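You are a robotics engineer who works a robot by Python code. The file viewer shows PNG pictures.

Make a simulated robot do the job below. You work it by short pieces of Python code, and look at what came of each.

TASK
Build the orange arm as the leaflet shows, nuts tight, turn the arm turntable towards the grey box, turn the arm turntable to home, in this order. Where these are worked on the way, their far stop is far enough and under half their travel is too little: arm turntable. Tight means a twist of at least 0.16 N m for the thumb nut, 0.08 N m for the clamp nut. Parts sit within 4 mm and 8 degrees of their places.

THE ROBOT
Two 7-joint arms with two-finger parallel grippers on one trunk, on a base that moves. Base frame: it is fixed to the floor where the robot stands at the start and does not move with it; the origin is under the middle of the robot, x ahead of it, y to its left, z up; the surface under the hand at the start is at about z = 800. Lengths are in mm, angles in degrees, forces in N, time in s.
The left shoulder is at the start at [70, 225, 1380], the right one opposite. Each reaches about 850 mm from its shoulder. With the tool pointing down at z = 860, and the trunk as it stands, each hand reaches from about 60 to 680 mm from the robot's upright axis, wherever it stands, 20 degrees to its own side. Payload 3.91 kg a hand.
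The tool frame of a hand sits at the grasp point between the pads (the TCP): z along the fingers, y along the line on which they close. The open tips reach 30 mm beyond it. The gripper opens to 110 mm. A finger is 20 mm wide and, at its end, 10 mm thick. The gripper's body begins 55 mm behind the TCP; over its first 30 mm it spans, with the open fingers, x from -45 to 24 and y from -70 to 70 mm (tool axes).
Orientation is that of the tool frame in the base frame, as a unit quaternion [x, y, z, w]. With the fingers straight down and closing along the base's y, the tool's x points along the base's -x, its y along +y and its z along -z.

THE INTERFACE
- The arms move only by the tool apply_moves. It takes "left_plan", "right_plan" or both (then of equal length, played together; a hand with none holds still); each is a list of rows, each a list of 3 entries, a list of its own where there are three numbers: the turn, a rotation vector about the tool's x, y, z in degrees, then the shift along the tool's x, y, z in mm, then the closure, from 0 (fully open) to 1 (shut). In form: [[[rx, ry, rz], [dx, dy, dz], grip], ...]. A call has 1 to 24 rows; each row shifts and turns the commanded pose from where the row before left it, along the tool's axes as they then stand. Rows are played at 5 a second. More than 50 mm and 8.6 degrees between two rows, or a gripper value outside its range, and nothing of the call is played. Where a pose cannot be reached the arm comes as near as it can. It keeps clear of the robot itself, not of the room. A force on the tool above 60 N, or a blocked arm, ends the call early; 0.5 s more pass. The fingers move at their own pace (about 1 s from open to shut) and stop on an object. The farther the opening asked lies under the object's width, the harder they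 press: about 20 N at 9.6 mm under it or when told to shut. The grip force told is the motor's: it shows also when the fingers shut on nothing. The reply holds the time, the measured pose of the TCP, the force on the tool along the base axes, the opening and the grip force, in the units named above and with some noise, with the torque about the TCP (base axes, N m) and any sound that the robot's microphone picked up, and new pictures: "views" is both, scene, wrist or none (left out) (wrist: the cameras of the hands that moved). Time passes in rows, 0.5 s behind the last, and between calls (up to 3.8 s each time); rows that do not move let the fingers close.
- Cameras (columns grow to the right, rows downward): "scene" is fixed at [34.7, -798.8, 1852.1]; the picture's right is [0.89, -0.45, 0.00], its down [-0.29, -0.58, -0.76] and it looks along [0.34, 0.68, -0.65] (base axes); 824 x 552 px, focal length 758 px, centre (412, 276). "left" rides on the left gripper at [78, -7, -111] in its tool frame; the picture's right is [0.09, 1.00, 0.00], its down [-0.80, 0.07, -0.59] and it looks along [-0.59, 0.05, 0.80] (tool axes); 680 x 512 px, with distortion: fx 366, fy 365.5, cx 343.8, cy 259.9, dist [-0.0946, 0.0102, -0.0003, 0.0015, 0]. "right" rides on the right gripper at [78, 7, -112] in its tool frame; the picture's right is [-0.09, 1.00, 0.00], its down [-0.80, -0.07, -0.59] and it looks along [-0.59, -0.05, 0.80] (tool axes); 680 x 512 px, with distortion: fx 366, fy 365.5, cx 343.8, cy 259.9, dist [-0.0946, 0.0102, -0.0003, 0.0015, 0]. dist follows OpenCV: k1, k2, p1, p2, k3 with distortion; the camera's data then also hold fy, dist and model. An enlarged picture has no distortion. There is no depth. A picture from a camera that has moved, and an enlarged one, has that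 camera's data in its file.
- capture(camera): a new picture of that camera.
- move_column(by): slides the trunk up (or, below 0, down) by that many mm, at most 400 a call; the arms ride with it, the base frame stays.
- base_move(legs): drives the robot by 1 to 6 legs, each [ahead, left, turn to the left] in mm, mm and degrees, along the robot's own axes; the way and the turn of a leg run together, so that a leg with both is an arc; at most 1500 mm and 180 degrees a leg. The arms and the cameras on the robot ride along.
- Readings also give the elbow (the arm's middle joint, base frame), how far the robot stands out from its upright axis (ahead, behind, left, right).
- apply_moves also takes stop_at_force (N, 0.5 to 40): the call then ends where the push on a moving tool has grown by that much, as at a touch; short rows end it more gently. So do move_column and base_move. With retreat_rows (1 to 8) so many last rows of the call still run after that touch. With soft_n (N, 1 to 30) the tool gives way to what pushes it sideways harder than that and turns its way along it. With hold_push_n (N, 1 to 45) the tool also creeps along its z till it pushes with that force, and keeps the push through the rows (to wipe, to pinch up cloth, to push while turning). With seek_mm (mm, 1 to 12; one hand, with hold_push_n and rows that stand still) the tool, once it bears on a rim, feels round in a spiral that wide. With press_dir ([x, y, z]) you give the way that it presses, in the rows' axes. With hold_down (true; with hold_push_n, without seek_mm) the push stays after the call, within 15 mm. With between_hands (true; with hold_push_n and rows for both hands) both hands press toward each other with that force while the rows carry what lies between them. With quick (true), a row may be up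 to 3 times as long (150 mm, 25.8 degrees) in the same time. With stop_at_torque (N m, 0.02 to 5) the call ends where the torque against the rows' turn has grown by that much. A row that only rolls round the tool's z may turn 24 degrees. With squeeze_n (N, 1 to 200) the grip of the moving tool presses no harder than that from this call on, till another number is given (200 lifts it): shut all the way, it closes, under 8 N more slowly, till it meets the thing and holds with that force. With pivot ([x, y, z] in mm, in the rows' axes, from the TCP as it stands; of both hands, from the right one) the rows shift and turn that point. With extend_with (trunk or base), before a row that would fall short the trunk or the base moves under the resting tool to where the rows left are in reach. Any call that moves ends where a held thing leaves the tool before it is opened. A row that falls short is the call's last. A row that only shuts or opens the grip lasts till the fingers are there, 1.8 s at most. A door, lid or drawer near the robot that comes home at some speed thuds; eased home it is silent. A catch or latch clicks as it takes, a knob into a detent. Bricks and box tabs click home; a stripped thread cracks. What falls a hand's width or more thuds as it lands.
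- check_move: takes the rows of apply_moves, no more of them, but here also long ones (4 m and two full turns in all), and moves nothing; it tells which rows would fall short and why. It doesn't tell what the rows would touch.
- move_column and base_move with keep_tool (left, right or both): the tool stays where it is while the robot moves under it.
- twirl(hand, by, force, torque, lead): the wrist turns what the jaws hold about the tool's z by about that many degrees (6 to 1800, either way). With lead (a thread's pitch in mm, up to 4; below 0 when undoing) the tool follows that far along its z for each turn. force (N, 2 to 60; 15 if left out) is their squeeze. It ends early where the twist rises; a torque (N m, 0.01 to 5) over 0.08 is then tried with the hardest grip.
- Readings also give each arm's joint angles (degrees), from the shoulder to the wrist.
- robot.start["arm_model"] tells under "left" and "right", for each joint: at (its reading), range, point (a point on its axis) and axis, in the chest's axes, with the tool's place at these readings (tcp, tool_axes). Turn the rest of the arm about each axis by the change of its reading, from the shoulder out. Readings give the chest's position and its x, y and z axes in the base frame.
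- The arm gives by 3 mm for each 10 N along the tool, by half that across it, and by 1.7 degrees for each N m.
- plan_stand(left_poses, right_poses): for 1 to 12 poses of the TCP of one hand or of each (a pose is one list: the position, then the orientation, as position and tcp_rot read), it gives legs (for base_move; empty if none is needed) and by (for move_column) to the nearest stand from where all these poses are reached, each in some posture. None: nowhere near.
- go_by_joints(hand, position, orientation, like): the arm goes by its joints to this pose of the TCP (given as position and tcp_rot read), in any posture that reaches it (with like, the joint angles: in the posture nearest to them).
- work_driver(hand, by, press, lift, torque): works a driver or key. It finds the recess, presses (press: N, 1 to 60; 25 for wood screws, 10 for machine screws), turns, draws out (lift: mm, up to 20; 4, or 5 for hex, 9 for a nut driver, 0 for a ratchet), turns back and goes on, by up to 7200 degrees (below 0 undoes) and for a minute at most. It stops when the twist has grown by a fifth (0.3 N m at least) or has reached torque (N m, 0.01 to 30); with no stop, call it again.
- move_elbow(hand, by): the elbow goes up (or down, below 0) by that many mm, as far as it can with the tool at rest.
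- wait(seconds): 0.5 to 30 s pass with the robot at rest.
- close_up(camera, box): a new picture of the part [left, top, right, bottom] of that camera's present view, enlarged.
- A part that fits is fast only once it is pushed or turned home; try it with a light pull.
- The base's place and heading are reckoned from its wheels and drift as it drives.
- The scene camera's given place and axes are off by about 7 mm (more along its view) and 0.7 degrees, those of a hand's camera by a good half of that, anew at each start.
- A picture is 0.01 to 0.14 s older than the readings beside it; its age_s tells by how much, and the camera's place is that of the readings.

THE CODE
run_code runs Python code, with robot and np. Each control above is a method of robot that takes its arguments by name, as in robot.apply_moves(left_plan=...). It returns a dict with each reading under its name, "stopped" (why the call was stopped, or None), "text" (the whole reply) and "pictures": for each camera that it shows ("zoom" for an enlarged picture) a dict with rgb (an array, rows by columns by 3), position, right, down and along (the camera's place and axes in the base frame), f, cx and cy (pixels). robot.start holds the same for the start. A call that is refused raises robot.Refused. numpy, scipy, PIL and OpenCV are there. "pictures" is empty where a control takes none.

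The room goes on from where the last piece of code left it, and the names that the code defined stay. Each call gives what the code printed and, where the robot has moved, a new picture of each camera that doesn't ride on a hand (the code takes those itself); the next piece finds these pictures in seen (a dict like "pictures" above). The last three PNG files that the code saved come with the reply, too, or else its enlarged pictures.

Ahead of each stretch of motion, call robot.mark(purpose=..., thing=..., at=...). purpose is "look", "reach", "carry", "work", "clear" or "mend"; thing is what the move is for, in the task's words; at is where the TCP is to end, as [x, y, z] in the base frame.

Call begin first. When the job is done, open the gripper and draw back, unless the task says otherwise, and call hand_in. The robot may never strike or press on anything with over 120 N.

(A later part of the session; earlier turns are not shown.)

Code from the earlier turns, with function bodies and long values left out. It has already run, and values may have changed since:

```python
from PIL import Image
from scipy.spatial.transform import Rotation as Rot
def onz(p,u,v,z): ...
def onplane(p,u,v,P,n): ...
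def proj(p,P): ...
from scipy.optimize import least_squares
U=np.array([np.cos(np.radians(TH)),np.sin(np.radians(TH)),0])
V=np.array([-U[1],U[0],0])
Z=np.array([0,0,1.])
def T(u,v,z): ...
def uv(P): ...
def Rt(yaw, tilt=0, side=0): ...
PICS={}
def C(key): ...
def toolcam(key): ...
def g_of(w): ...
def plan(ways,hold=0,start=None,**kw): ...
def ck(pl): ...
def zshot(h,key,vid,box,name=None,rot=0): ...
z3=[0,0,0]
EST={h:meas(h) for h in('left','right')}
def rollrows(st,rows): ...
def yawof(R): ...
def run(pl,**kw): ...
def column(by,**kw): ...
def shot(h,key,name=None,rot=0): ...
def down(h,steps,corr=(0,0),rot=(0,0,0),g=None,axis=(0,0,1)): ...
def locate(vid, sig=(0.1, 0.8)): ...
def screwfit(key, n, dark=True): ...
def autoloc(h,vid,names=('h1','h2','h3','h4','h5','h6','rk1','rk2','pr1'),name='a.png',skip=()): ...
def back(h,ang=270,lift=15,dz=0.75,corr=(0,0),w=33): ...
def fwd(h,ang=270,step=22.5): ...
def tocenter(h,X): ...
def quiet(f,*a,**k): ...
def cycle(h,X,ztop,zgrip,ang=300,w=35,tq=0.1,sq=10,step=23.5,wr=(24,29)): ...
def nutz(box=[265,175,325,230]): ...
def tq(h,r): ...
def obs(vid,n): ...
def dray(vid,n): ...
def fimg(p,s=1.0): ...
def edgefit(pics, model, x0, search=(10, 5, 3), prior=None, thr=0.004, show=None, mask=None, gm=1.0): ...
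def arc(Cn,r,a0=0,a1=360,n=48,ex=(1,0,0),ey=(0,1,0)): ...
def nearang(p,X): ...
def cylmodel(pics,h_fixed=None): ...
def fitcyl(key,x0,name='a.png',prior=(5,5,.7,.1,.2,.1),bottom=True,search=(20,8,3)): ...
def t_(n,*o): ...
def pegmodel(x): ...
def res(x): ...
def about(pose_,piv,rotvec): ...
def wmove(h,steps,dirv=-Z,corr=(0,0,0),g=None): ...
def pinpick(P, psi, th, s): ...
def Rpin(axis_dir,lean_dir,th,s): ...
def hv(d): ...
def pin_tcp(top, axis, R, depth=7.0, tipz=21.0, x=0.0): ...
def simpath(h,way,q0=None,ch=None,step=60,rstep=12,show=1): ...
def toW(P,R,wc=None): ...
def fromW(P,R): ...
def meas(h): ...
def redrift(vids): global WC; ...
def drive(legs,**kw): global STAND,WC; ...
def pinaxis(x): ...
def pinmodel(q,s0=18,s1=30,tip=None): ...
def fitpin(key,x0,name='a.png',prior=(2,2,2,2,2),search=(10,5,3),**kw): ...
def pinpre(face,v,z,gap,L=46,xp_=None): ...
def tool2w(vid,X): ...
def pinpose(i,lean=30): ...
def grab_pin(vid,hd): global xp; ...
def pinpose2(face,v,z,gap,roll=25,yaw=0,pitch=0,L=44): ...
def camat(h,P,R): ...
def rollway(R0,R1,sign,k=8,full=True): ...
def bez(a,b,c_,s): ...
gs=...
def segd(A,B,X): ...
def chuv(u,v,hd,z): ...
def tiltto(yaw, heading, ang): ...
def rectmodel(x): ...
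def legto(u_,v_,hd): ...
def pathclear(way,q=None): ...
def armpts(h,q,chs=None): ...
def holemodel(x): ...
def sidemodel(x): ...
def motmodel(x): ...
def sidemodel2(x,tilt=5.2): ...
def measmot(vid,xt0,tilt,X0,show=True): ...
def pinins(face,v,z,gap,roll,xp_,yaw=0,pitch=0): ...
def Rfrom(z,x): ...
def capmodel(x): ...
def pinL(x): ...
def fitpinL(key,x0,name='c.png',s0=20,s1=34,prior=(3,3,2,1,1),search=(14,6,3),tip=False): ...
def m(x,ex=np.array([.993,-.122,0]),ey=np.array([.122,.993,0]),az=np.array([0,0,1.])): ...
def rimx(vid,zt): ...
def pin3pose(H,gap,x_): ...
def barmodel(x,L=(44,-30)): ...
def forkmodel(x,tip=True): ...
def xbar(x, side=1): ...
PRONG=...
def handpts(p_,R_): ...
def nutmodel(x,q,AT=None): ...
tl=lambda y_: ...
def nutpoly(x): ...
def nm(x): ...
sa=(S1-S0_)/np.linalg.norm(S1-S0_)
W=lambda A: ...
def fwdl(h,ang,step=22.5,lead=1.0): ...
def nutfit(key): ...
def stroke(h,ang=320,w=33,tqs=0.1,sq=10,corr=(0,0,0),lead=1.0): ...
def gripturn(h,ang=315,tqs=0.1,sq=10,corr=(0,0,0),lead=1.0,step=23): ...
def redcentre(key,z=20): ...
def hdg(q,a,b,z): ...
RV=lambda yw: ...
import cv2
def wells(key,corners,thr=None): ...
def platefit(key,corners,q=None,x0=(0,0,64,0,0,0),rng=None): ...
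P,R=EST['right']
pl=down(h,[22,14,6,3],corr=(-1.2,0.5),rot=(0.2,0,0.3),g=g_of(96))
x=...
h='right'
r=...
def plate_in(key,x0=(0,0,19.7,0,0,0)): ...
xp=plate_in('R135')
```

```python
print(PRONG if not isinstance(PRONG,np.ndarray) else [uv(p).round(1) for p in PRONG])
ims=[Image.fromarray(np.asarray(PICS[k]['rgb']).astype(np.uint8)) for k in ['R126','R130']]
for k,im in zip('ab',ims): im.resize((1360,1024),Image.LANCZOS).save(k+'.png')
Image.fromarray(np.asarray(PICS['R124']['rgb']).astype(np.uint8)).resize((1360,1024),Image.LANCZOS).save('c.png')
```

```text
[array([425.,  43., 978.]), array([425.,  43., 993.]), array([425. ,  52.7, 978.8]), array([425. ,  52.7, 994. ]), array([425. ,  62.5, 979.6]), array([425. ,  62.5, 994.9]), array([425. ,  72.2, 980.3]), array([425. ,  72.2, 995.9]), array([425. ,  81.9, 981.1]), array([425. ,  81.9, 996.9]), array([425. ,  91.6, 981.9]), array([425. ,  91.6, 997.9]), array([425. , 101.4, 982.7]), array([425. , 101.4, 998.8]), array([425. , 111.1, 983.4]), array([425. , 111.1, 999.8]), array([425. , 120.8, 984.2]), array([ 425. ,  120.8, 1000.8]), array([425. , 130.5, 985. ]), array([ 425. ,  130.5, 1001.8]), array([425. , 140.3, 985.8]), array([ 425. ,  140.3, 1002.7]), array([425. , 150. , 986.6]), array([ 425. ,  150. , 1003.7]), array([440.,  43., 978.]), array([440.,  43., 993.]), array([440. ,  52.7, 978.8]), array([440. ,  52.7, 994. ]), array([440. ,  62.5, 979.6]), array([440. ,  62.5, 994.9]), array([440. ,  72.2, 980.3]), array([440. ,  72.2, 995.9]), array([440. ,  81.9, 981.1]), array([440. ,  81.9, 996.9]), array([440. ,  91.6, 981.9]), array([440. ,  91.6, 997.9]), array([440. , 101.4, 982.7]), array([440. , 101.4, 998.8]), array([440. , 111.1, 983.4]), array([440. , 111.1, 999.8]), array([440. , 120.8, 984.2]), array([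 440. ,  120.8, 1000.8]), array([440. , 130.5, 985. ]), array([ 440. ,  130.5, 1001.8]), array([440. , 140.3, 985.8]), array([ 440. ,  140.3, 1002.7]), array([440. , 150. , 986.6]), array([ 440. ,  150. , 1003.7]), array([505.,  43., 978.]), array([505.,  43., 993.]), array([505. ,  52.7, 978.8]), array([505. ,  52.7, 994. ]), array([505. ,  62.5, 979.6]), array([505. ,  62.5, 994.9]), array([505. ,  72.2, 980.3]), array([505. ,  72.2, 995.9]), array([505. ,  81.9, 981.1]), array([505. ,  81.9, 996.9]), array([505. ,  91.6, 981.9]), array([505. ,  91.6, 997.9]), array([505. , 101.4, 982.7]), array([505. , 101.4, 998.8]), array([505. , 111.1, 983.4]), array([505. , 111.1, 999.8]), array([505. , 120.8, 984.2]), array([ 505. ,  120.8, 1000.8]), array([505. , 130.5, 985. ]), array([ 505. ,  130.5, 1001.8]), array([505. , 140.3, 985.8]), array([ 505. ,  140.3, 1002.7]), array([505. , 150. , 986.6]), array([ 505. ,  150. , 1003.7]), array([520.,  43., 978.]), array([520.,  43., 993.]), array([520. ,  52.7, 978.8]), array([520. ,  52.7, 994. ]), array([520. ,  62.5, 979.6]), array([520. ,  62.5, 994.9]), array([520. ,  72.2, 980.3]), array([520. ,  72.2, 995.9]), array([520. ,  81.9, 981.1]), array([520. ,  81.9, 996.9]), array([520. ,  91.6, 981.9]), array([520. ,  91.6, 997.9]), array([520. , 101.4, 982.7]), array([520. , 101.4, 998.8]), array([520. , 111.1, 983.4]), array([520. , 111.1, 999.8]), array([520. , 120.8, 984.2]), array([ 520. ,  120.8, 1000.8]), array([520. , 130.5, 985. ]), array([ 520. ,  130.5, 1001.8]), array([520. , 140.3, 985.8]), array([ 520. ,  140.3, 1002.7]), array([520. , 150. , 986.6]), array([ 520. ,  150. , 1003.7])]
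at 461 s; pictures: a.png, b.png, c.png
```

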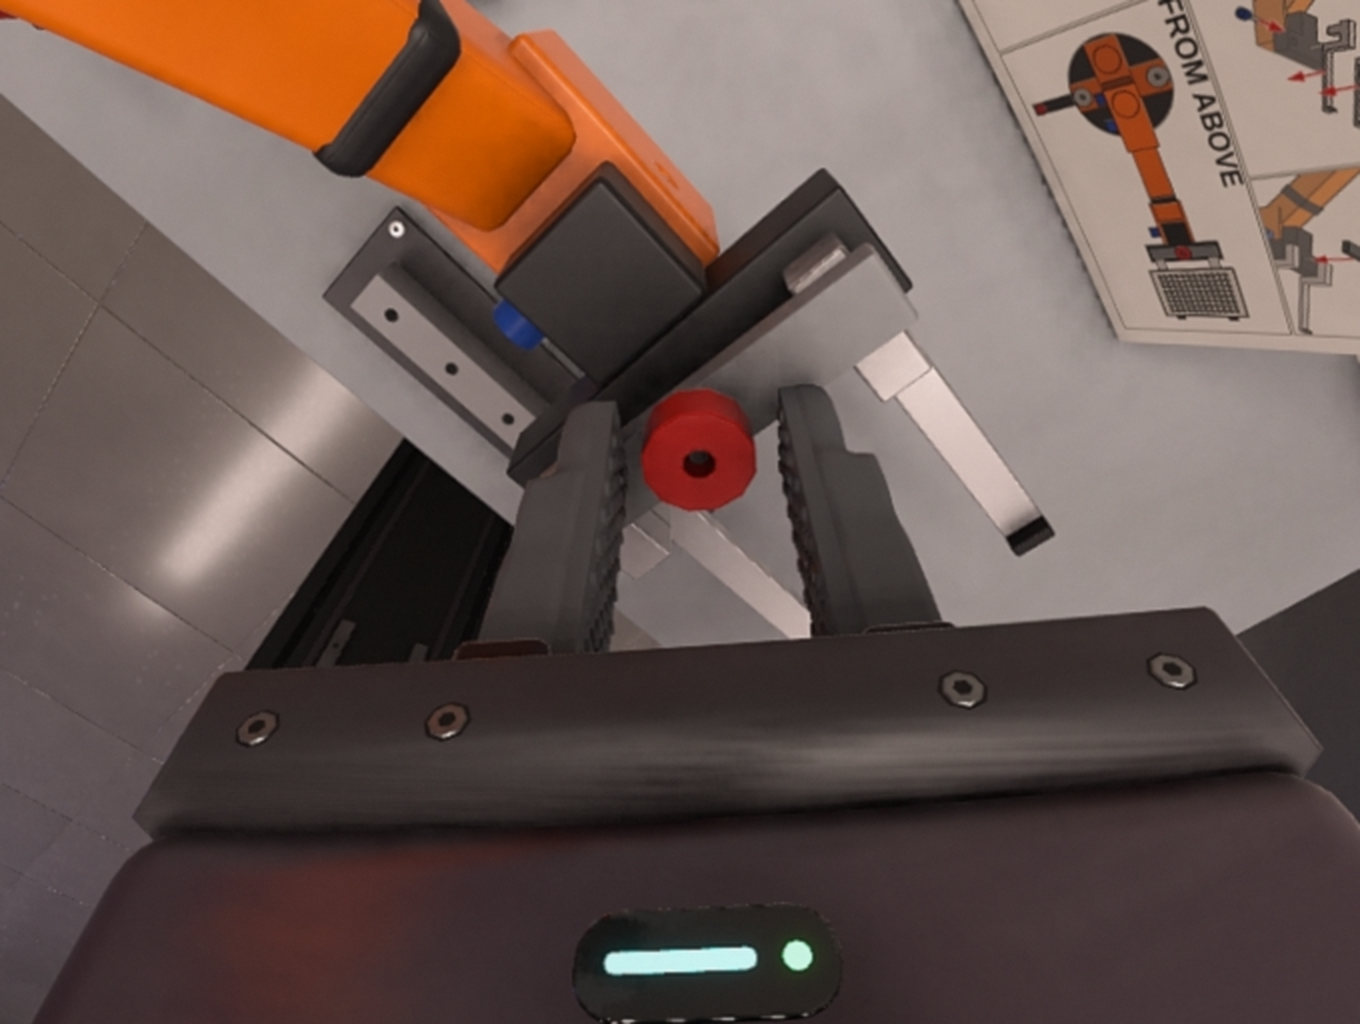

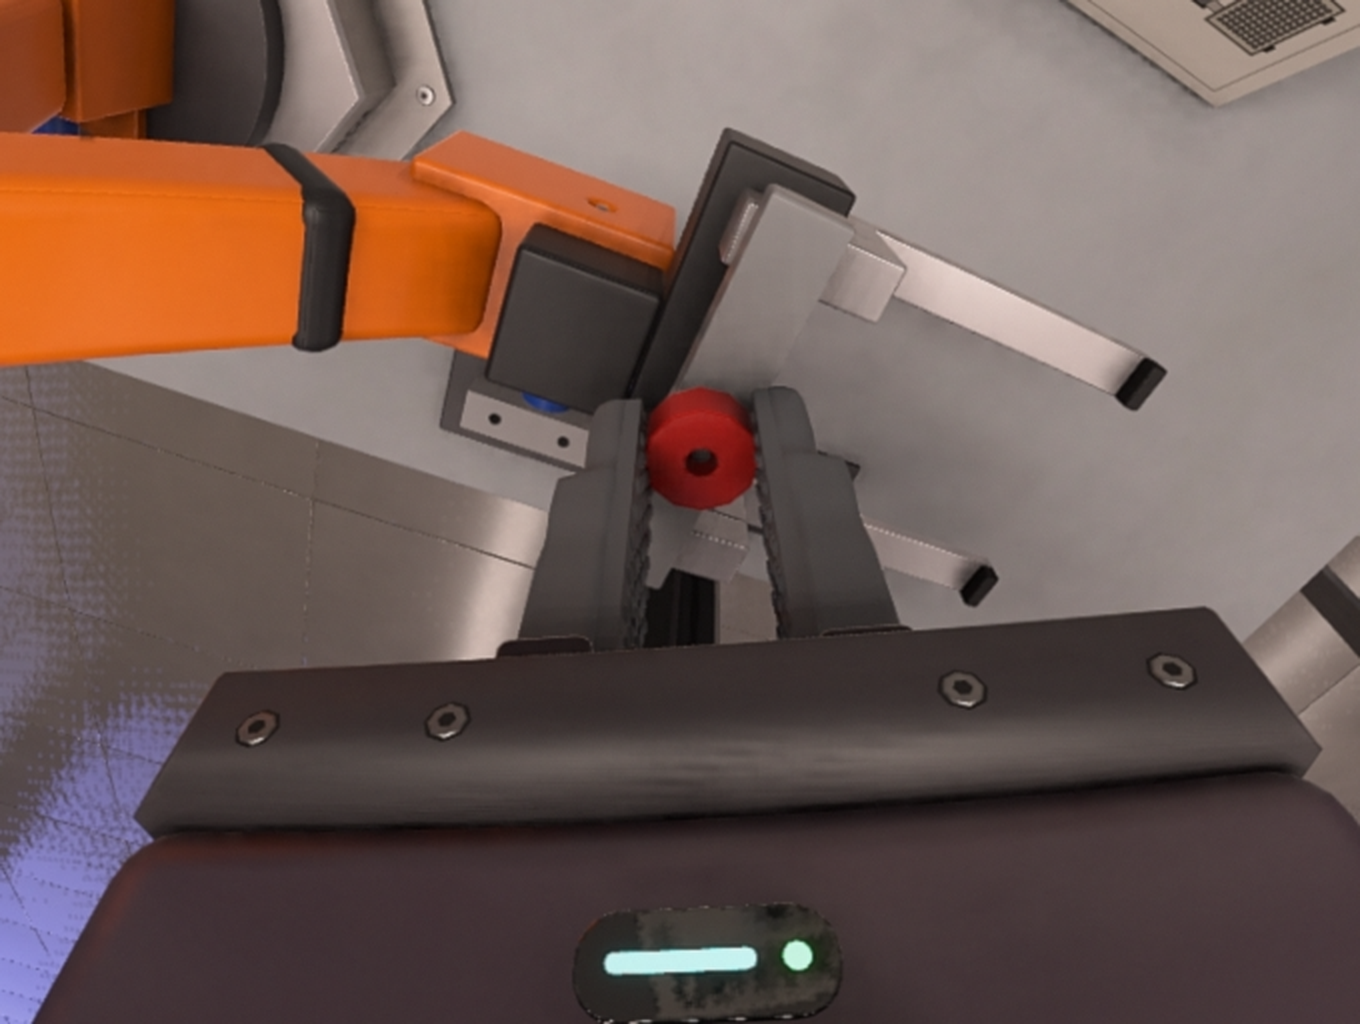

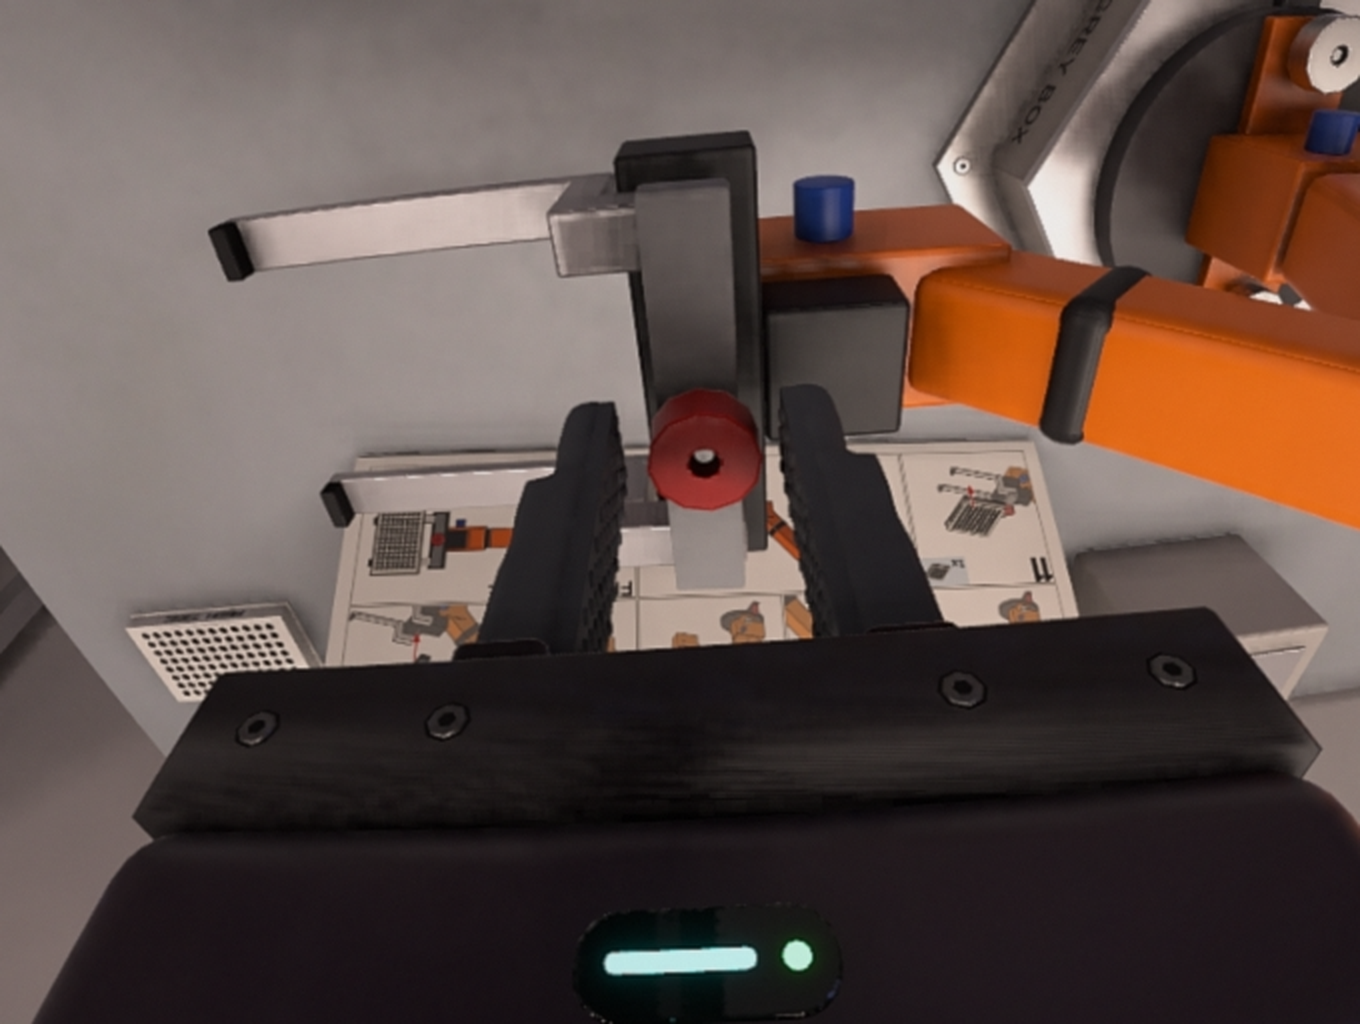

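```python
s=C('Sf135'); a=C('R130'); c=C('R124'); b=C('R126')
t_('near stop top',(s,458,454),(a,984/2,586/2)); t_('near stop top',(s,458,454),(c,223/2,252/2)); t_('near stop top',(a,984/2,586/2),(c,223/2,252/2))
t_('far stop top',(s,679,341),(a,1147/2,388/2)); t_('far stop top',(s,679,341),(c,333/2,505/2)); t_('far stop top',(s,679,341),(b,1035/2,540/2))
t_('near block front-left top',(s,251,222),(c,549/2,213/2)); t_('near block front-right top',(s,290,206),(c,558/2,275/2))
t_('far block front-right top',(s,508,103),(a,906/2,267/2)); t_('far block front-left top',(s,472,118),(a,877/2,321/2))
t_('nut top',(s,326,53),(a,702/2,460/2))
zshot('scene','Sf135b','S',[345,255,375,280],'a.png'); zshot('scene','Sf135c','S',[322,222,352,255],'b.png'); zshot('scene','Sf135d','S',[375,238,405,263],'c.png')
```

```text
near stop top [ 431.4   49.  1003.3] [1.3, 1.3]
near stop top [ 432.7   48.8 1002.8] [0.0, 0.0]
near stop top [ 431.9   51.2 1005.9] [0.4, 0.4]
far stop top [ 509.8   47.4 1004.8] [1.1, 1.1]
far stop top [ 511.9   49.1 1002.5] [0.6, 0.6]
far stop top [ 512.3   48.8 1003.2] [0.1, 0.1]
near block front-left top [ 426.2  137.2 1036. ] [0.4, 0.4]
near block front-right top [ 439.2  136.6 1035.8] [0.1, 0.1]
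far block front-right top [ 518.3  137.3 1035.7] [0.1, 0.1]
far block front-left top [ 505.6  137.6 1035.9] [0.3, 0.3]
nut top [ 473.   164.5 1059.2] [0.1, 0.1]
at 461 s; pictures: a.png, b.png, c.png
```

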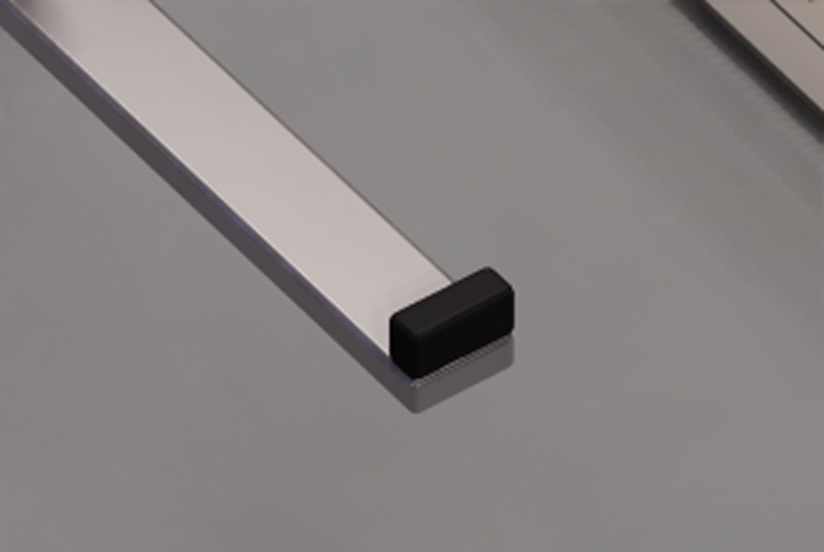

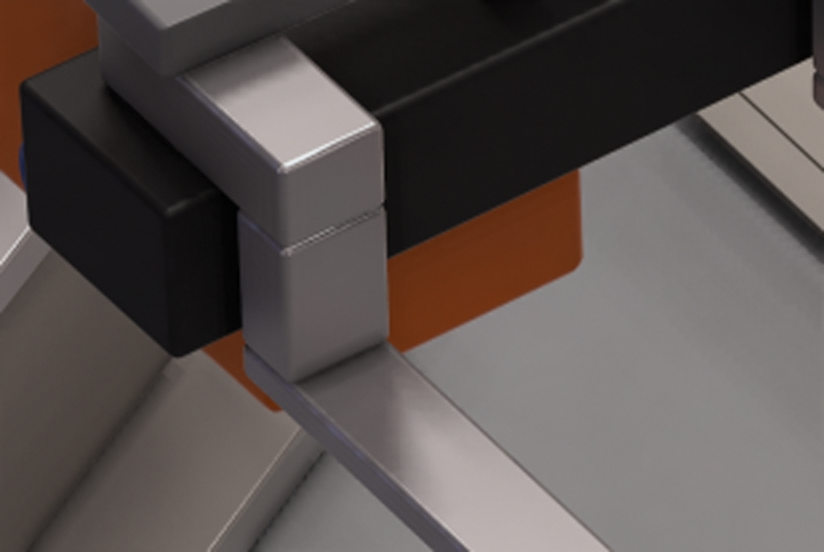

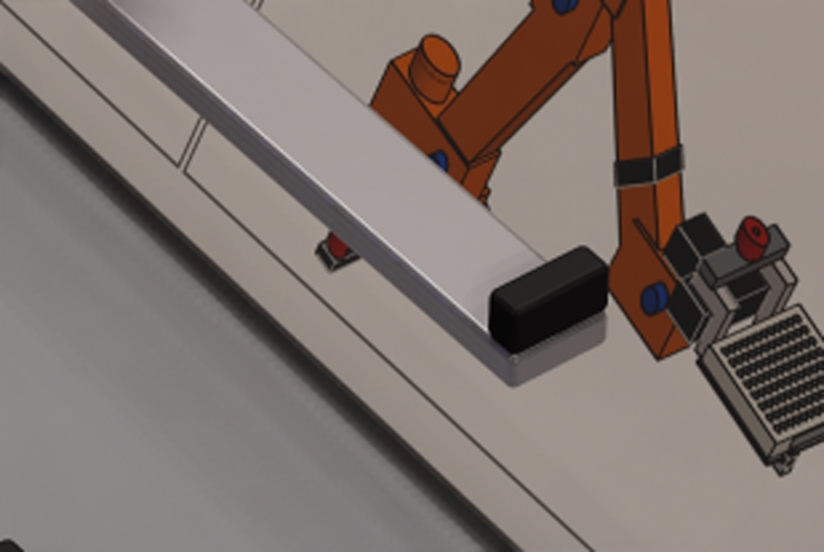

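```python
b,c=C('Sf135b'),C('Sf135c')
f=lambda q,p,u=425.6:uv(onplane(q,*p,T(u,0,0),U)).round(1)
print('block top',f(c,(281,166)),'junction',f(c,(296,383)),'stop rear bottom',f(b,(391,358)),'stop rear top',f(b,(390,317)),'tip top',f(b,(414,381)),'tip bot',f(b,(416,413)))
print('right side: block top',f(c,(382,121),439.6),'junction',f(c,(389,342),439.6),'stop top',f(b,(489,266),439.6),'tip top',f(b,(514,331),439.6))
d=C('Sf135d'); print('far stop rear bottom',f(d,(490,333),505.4),'tip top',f(d,(512,354),505.4))
print(sa, uv(sa) if False else (sa@U,sa@V,sa[2]))
```

```text
block top [ 425.6  136.7 1035.4] junction [ 425.6  137.7 1004.4] stop rear bottom [425.6  50.6 997.2] stop rear top [ 425.6   50.3 1003.2] tip top [425.6  46.5 996.7] tip bot [425.6  46.5 992.2]
right side: block top [ 439.6  137.5 1034.5] junction [ 439.6  139.9 1001.9] stop top [ 439.6   51.4 1002.3] tip top [439.6  47.3 995.7]
far stop rear bottom [505.4  50.7 997.5] tip top [505.4  46.8 997. ]
[ 0.01 -0.05  1.  ] (np.float64(-0.0038757398701532693), np.float64(-0.048539124460775136), np.float64(0.9988137624387442))
at 461 s; pictures: none, as the robot has not moved
```

```python
h='right'
nn=np.cos(np.radians(3.8))*Z-np.sin(np.radians(3.8))*V
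RN=lambda yw:Rot.align_vectors([nn],[Z])[0]*Rt(yw)
SEAT=T(472.4,94.7,1000.2)
HOV=SEAT+nn*(33.1+22)-V*8
way=[(T(690,-185,990),Rt(-72),1.0),(T(565,-55,1068),Rt(-38),1.0),(T(482,55,1070),RN(-2),1.0),(HOV,RN(12),1.0)]
pl=plan({h:way},rad=50,step=30,rstep=7)
for i in range(len(pl['right_plan'])):
    p_,R_=rollrows(EST[h],pl['right_plan'][:i+1]); pc=np.array([p_+R_.apply([x,y,33]) for x in(-64,64) for y in(-43,43)]); hp=np.array(handpts(p_,R_)+list(pc))
    print(i,uv(p_).round(0),round(yawof(R_)),'leaf',np.min(np.linalg.norm(hp[:,None]-np.array(gs)[None],axis=2)).round(0),'plate vmax',max(uv(x)[1] for x in pc).round(0),'zmin',pc[:,2].min().round(0))
ok=ck(pl)
```

```text
0 [ 746. -195.  943.] -77 leaf 46.0 plate vmax -131.0 zmin 910.0
1 [ 724. -191.  962.] -75 leaf 38.0 plate vmax -125.0 zmin 929.0
2 [ 702. -184.  979.] -72 leaf 48.0 plate vmax -116.0 zmin 946.0
3 [ 682. -172.  994.] -69 leaf 57.0 plate vmax -102.0 zmin 961.0
4 [ 662. -156. 1007.] -64 leaf 43.0 plate vmax -83.0 zmin 974.0
5 [ 643. -136. 1019.] -59 leaf 51.0 plate vmax -62.0 zmin 986.0
6 [ 624. -117. 1031.] -54 leaf 76.0 plate vmax -41.0 zmin 998.0
7 [ 606.  -97. 1043.] -49 leaf 96.0 plate vmax -20.0 zmin 1010.0
8 [ 587.  -78. 1054.] -44 leaf 92.0 plate vmax -1.0 zmin 1021.0
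9 [ 569.  -58. 1062.] -38 leaf 93.0 plate vmax 19.0 zmin 1029.0
10 [ 552.  -37. 1067.] -32 leaf 103.0 plate vmax 38.0 zmin 1033.0
11 [ 536.  -17. 1069.] -25 leaf 117.0 plate vmax 57.0 zmin 1034.0
12 [ 520.    4. 1069.] -19 leaf 133.0 plate vmax 75.0 zmin 1034.0
13 [ 505.   25. 1069.] -12 leaf 149.0 plate vmax 92.0 zmin 1033.0
14 [ 491.   45. 1068.] -5 leaf 163.0 plate vmax 106.0 zmin 1032.0
15 [ 481.   62. 1064.] 2 leaf 174.0 plate vmax 117.0 zmin 1028.0
16 [ 475.   77. 1058.] 9 leaf 180.0 plate vmax 125.0 zmin 1022.0
17 [ 472.   83. 1055.] 12 leaf 178.0 plate vmax 128.0 zmin 1019.0
18 every row is in reach
at 461 s; pictures: scene
```

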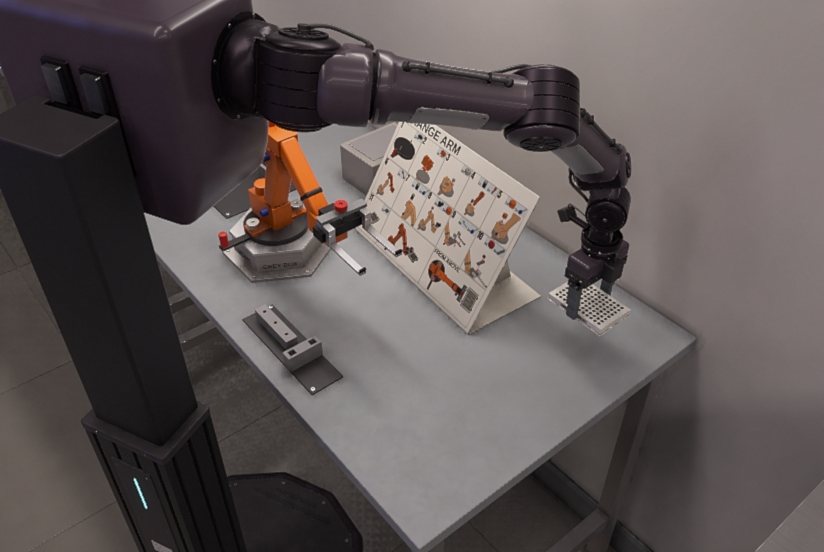

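```python
h='right'
r=run(pl)
shot(h,'R136','r136.png'); xp=plate_in('R136',x0=tuple(xp))
zshot('right','R136a','R136',[400,20,580,200],'a.png')
zshot('scene','Sf136','S',[305,195,415,285],'sf.png')
```

```text
t=465.9 stopped=None
 right: uv=[ 470.    80.6 1055.7] F=[-0.3, 0.5, 0.1] M=[0.01, 0.02, 0.01] w=80.4 gf=13.9 q=[89.8, 51.6, -121.0, 130.2, -61.3, -19.9, -172.1] elbow=[ 552. -191. 1439.] 
 chest [ 126.  113. 1447.] ["right joints allow a turn about the tool's z of: [350.0, 0.0]", 'stops so far: 1, the hardest at 83 N']
  est right [ 472.1   83.6 1055.5] yaw 11.9 z [-0.017, 0.063, -0.998]
plate [-0.53 -0.74 18.88 -0.13 -0.16 -0.04] 80 0.05
at 466 s; pictures: scene, r136.png, a.png, sf.png
```

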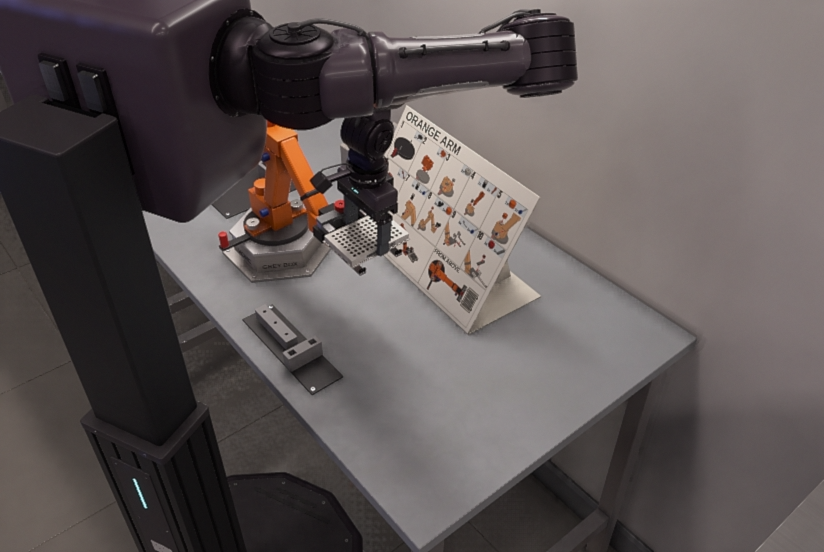

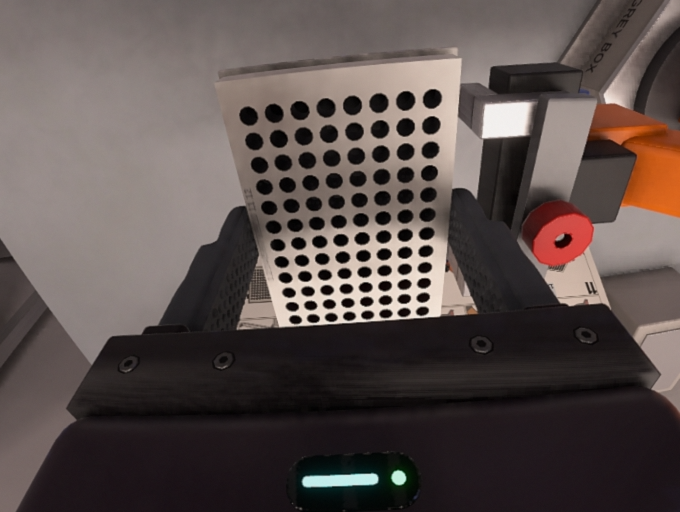

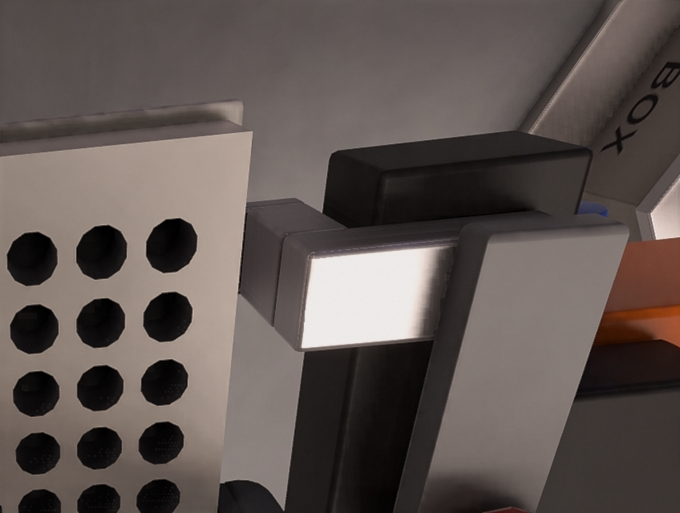

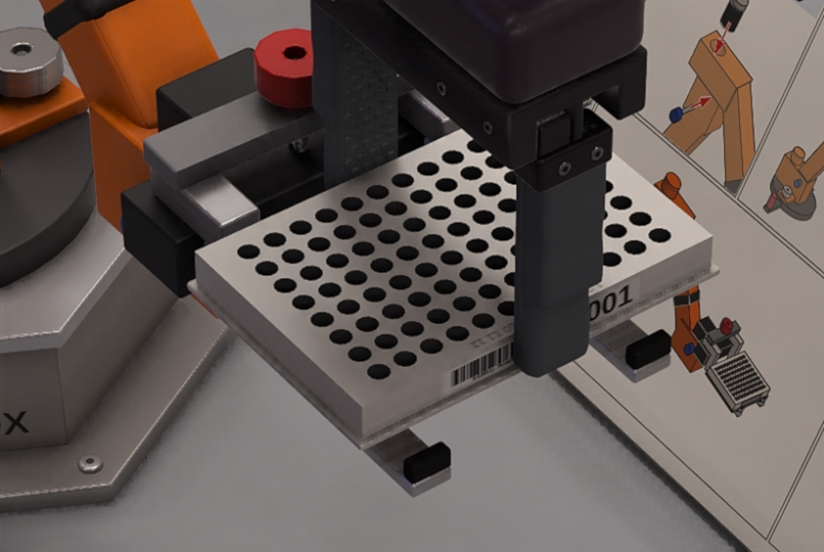

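```python
h='right'
P,R=EST[h]; s=C('Sf136'); a=C('R136a')
Xb1=t_('block top front-left',(a,308,253),(C('Sf135c'),283,166)); Xb2=t_('block top front-right',(a,299,348),(C('Sf135c'),380,122))
Xn=t_('nut',(C('R136'),563,240),(s,294,52))
print('in tool',[R.inv().apply(X-P).round(1) for X in(Xb1,Xb2,Xn)])
# plate wells in scene picture
Wp=lambda i,j:P+R.apply(Rot.from_rotvec(np.radians(xp[3:])).apply([49.5-9*i,-31.5+9*j,0])+xp[:3])
for (i,j),px in[((0,7),(248,251)),((0,0),(378,372)),((11,0),(659,235))]:
    print((i,j),proj(s,Wp(i,j)).round(1),px, (uv(onplane(s,*px,Wp(i,j),nn))-uv(Wp(i,j))).round(1))
q=toolcam('R136a')
for nm,px in[('block tl',(308,253)),('block tr',(299,348))]:
    print(nm,[onz(q,*px,z).round(1) for z in(22,23,24)])
print('leg bottom left',onz(q,247,206,54).round(1),onz(q,239,290,54).round(1),'mid',onz(q,284,236,33).round(1),onz(q,274,324,33).round(1))
print('crossbar front top edge',onz(q,383,175,34).round(1),onz(q,338,510,34).round(1),'bar edges',onz(q,490,237,17).round(1),onz(q,421,510,17).round(1),onz(q,627,226,17).round(1),onz(q,540,510,17).round(1))
```

```text
block top front-left [ 425.9  135.3 1036.2] [0.8, 0.8]
block top front-right [ 438.9  135.7 1035.9] [0.6, 0.6]
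nut [ 468.9  158.3 1065. ] [0.2, 0.2]
in tool [array([46.3, 50.2, 22.8]), array([33.3, 50.7, 23.1]), array([ 3.4, 75.1, -4.5])]
(0, 7) [255.  253.6] (248, 251) [-0.9  2.1  0.1]
(0, 0) [385.8 373.6] (378, 372) [-1.4  1.8  0.1]
(11, 0) [665.5 235.9] (659, 235) [-1.3  1.4  0.1]
block tl [array([45.8, 49.6, 22. ]), array([45.5, 49.9, 23. ]), array([45.3, 50.3, 24. ])]
block tr [array([33.1, 50.1, 22. ]), array([32.8, 50.5, 23. ]), array([32.4, 50.8, 24. ])]
leg bottom left [45.8 50.1 54. ] [32.8 50.1 54. ] mid [45.6 49.7 33. ] [33.3 49.8 33. ]
crossbar front top edge [52.1 62.7 34. ] [ 0.4 64.9 34. ] bar edges [46.9 70.6 17. ] [ 8.5 70.1 17. ] [46.6 87.5 17. ] [ 6.8 88.1 17. ]
at 466 s; pictures: none, as the robot has not moved
```

```python
h='right'
r=run({'right_plan':[[z3,[0.2,4.5,4],1.0],[z3,[0,2.4,7],1.0]]})
shot(h,'R137'); zshot('right','R137a','R137',[400,20,580,200],'a.png')
zshot('scene','Sf137','S',[335,235,410,285],'sf.png')
```

```text
t=466.8 stopped=None
 right: uv=[ 469.3   89.  1047.5] F=[-0.1, -0.2, -0.4] M=[0.0, -0.03, 0.01] w=80.4 gf=13.7 q=[88.3, 49.2, -120.8, 128.2, -60.4, -20.4, -171.8] elbow=[ 556. -176. 1434.] 
 chest [ 126.  113. 1447.] ["right joints allow a turn about the tool's z of: [350.0, 0.0]", 'stops so far: 1, the hardest at 83 N']
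  est right [ 471.7   91.7 1045.7] yaw 11.9 z [-0.018, 0.063, -0.998]
at 467 s; pictures: scene, a.png, sf.png
```

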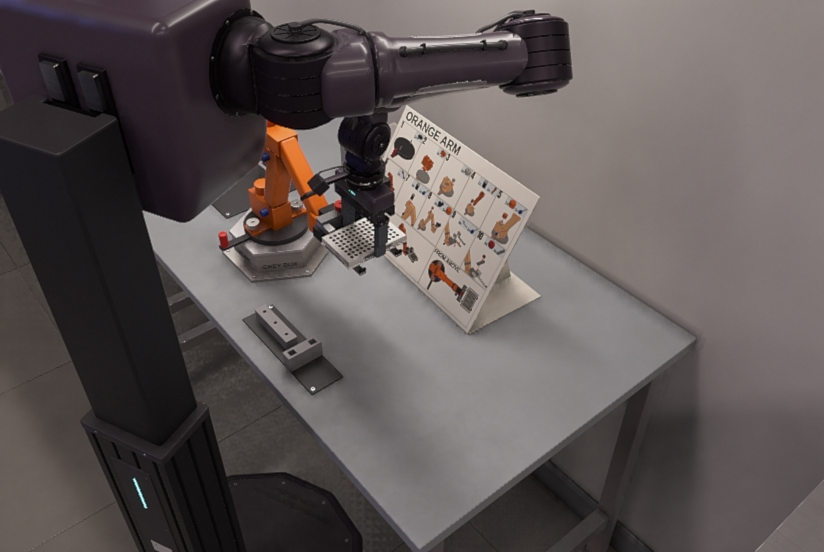

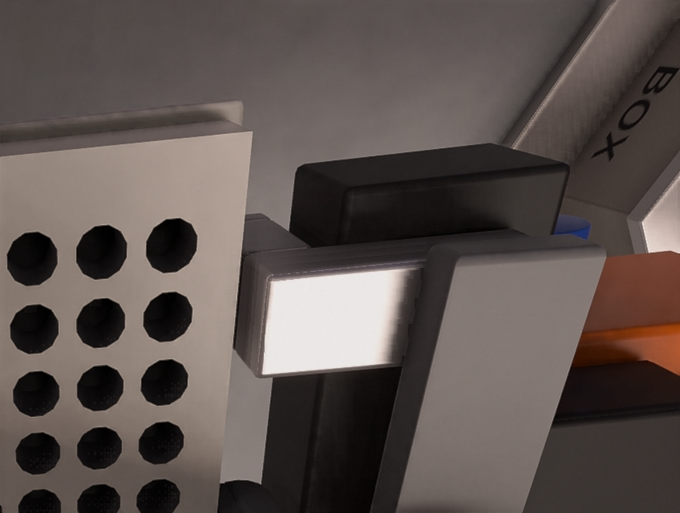

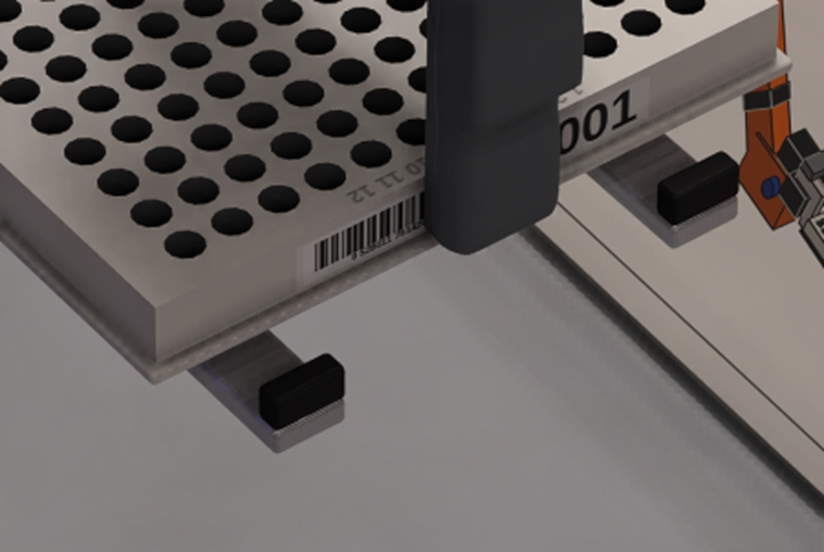

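```python
q=toolcam('R137a')
for nm,px in[('block tl',(269,278)),('block tr',(259,374))]:
    print(nm,[onz(q,*px,z).round(1) for z in(12,13,14,15)])
print('flange corner',onz(q,243,102,31.5).round(1),'top corner',onz(q,253,131,18.9).round(1))
print(uv(meas('right')[0]), uv(EST['right'][0]))
s=C('Sf137'); P,R=EST['right']
print('well(0,0)',uv(onplane(s,185,244,Wp(0,0),nn)).round(1),uv(Wp(0,0)).round(1))
print('flange front bottom corner',uv(onplane(s,154,384,T(407.3,0,0),U)).round(1),'stop rear top',uv(onplane(s,259,392,T(425.6,0,0),U)).round(1))
```

```text
block tl [array([45.8, 41.6, 12. ]), array([45.5, 41.9, 13. ]), array([45.2, 42.2, 14. ]), array([44.9, 42.5, 15. ])]
block tr [array([33.6, 41.7, 12. ]), array([33.2, 42. , 13. ]), array([32.9, 42.3, 14. ]), array([32.5, 42.7, 15. ])]
flange corner [62.9 41.8 31.5] top corner [61.2 39.8 18.9]
[ 471.43   92.61 1047.14] [ 471.74   91.67 1045.74]
well(0,0) [ 422.5   64.1 1025. ] [ 422.6   60.8 1024.8]
flange front bottom corner [ 407.3   52.4 1012.2] stop rear top [ 425.6   50.6 1001.9]
at 467 s; pictures: none, as the robot has not moved
```

```python
h='right'
r=run(down(h,[3,3,2.5,1.5,1.2,1,1,1],corr=(0.2,-1.0)),stop_at_force=2.2)
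if r['stopped']: EST[h]=meas(h)
shot(h,'R138'); zshot('right','R138a','R138',[400,20,580,200],'a.png'); xp=plate_in('R138',x0=tuple(xp))
zshot('scene','Sf138','S',[335,235,410,285],'sf.png')
```

```text
t=468.7 stopped=None
 right: uv=[ 469.4   88.6 1033.8] F=[-0.1, -1.3, 1.1] M=[-0.08, -0.09, -0.06] w=80.4 gf=14.2 q=[90.1, 47.1, -125.2, 127.1, -56.8, -20.6, -171.9] elbow=[ 562. -166. 1431.] 
 chest [ 124.  113. 1444.] ["right joints allow a turn about the tool's z of: [350.0, 0.0]", 'stops so far: 1, the hardest at 83 N']
  est right [ 471.5   91.8 1032.4] yaw 11.8 z [-0.018, 0.061, -0.998]
plate [-0.53 -0.73 18.87 -0.13 -0.14 -0.04] 80 0.05
at 469 s; pictures: scene, a.png, sf.png
```

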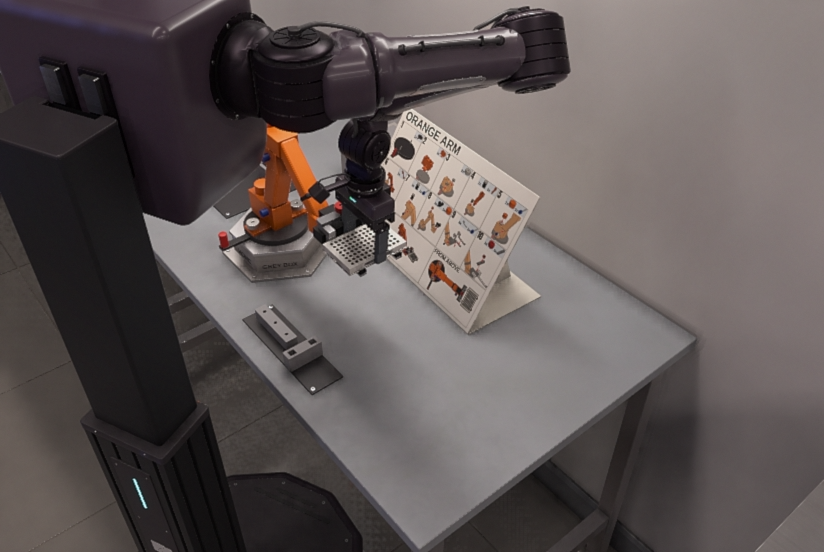

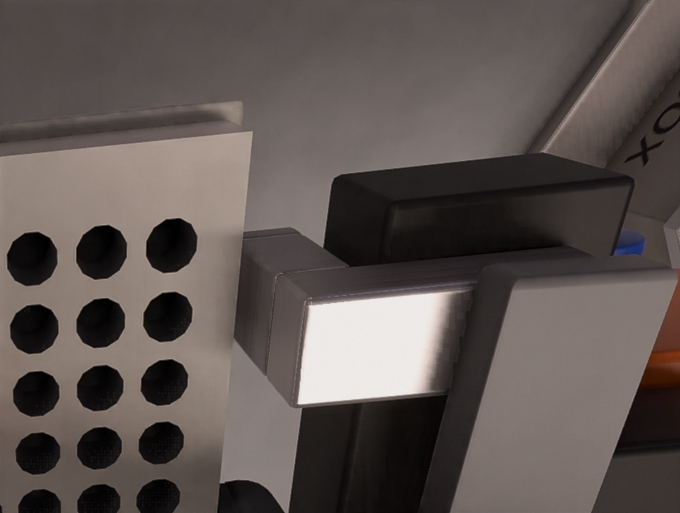

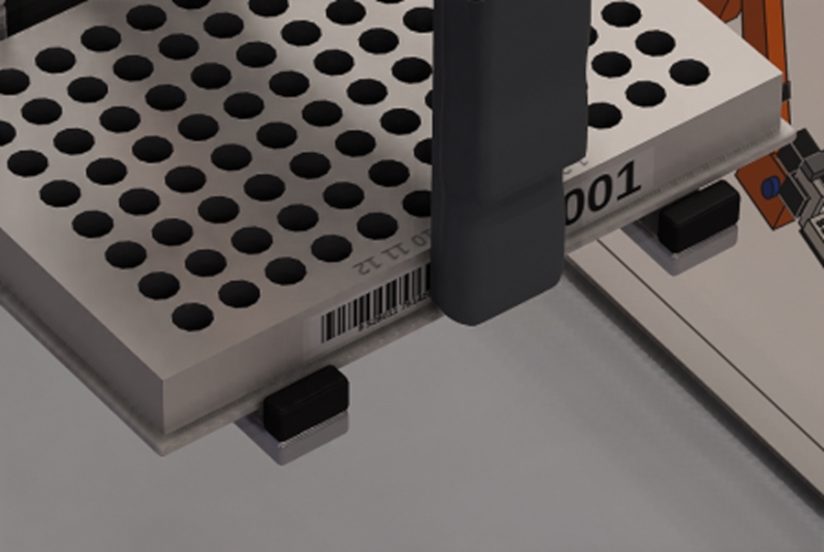

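```python
zshot('scene','Sf138w','S',[305,195,415,285],'sf.png')
A=np.asarray(PICS['Sf136']['rgb']).astype(np.uint8); B=np.asarray(PICS['Sf138w']['rgb']).astype(np.uint8)
Image.fromarray(np.dstack([A.mean(2),B.mean(2),B.mean(2)]).astype(np.uint8)).save('d.png')
Image.fromarray(np.asarray(PICS['R138']['rgb']).astype(np.uint8)).resize((1360,1024),Image.LANCZOS).save('b.png')
q=toolcam('R138a')
for nm,px in[('block tl',(306,300)),('block tr',(296,405))]:
    print(nm,[onz(q,*px,z).round(1) for z in(0,1,2,3,4)])
for nm,px in[('seam l',(275,274)),('seam r',(266,374))]:
    print(nm,[onz(q,*px,z).round(1) for z in(11,12,13)])
print('leg bottom rear',onz(q,296,230,36).round(1))
```

```text
block tl [array([46.2, 42.3,  0. ]), array([45.9, 42.6,  1. ]), array([45.6, 43. ,  2. ]), array([45.3, 43.3,  3. ]), array([45. , 43.7,  4. ])]
block tr [array([33.8, 42.8,  0. ]), array([33.4, 43.2,  1. ]), array([33. , 43.5,  2. ]), array([32.6, 43.9,  3. ]), array([32.2, 44.3,  4. ])]
seam l [array([46.4, 42. , 11. ]), array([46.2, 42.3, 12. ]), array([45.9, 42.6, 13. ])]
seam r [array([33.9, 42.3, 11. ]), array([33.5, 42.6, 12. ]), array([33.2, 43. , 13. ])]
leg bottom rear [45.6 52.3 36. ]
at 469 s; pictures: sf.png, d.png, b.png
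```

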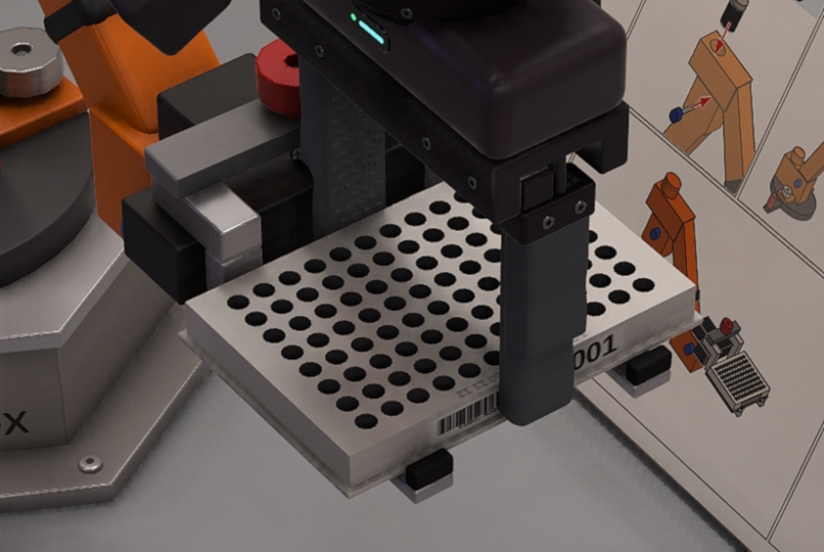

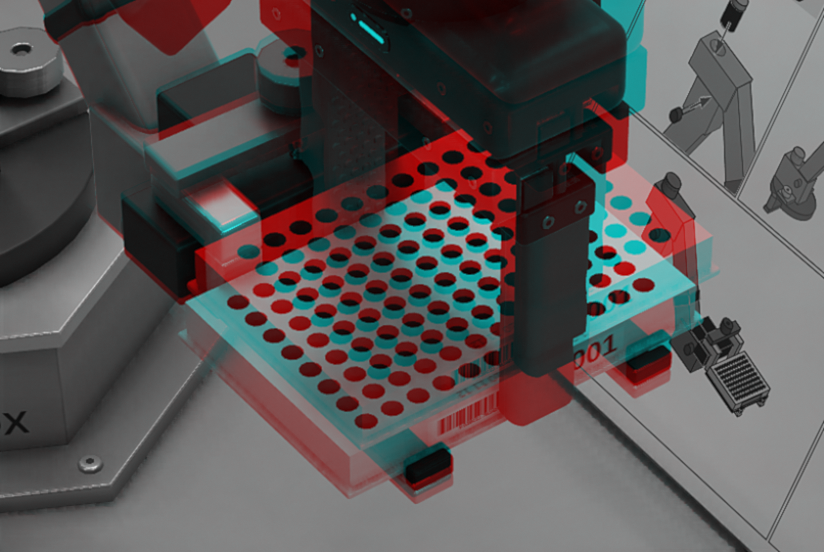

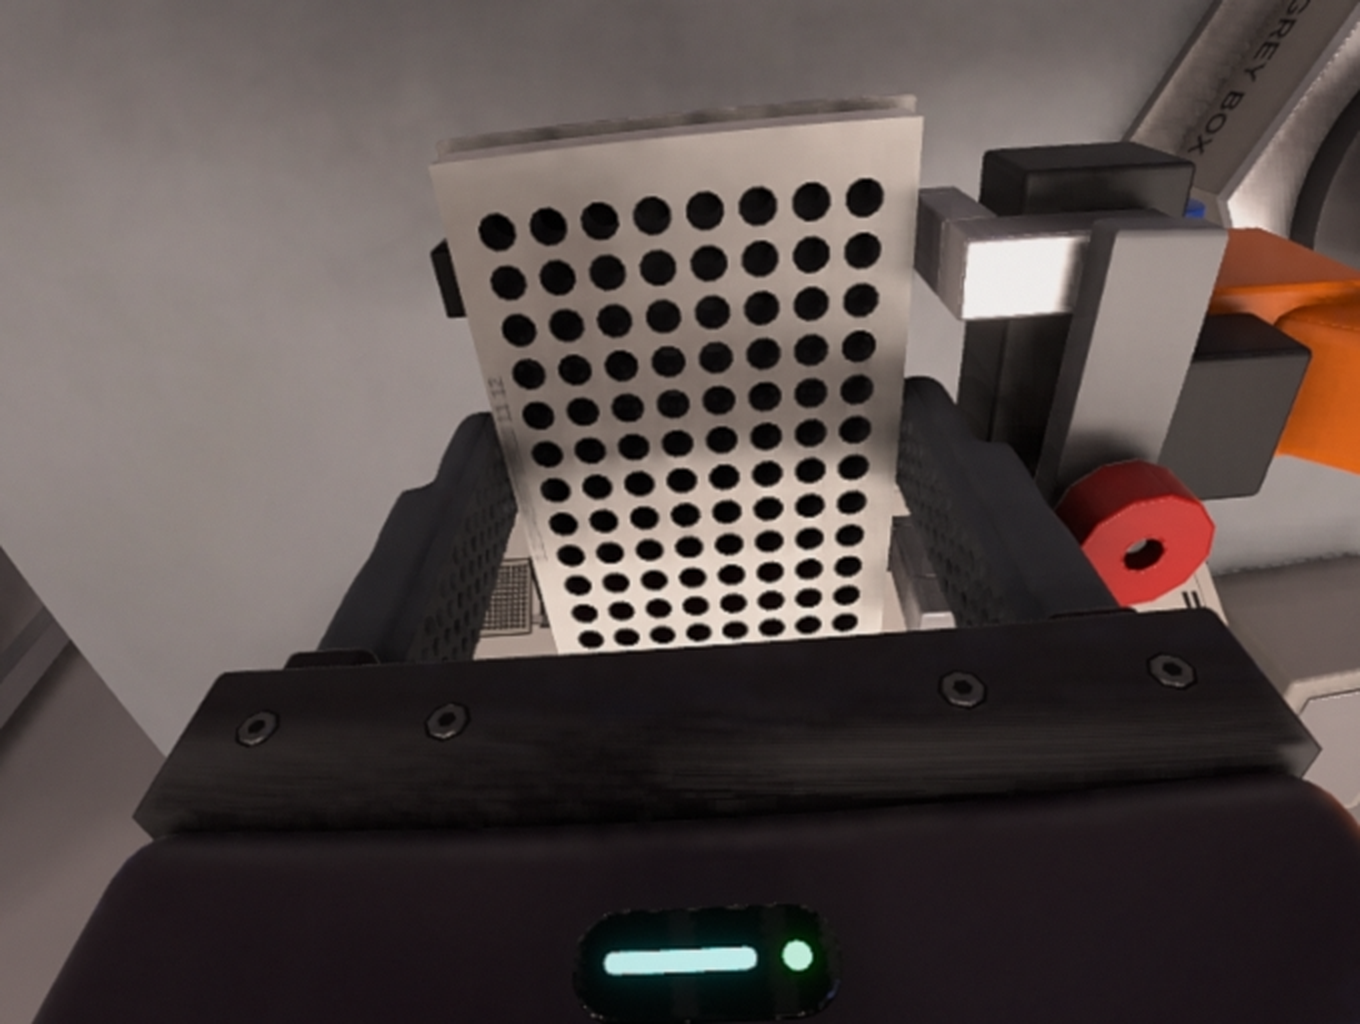

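```python
zshot('scene','Sf138f','S',[384,242,408,262],'a.png'); zshot('scene','Sf138n','S',[348,260,372,280],'b.png')
zshot('right','R138b','R138',[400,220,520,330],'c.png')
r=robot.wait(seconds=0.5); print(r['right_contact_force'],r['right_moment'])
```

```text
[0.4, -1.1, 1.4] [-0.05, -0.08, 0.03]
at 469 s; pictures: scene, a.png, b.png, c.png
```

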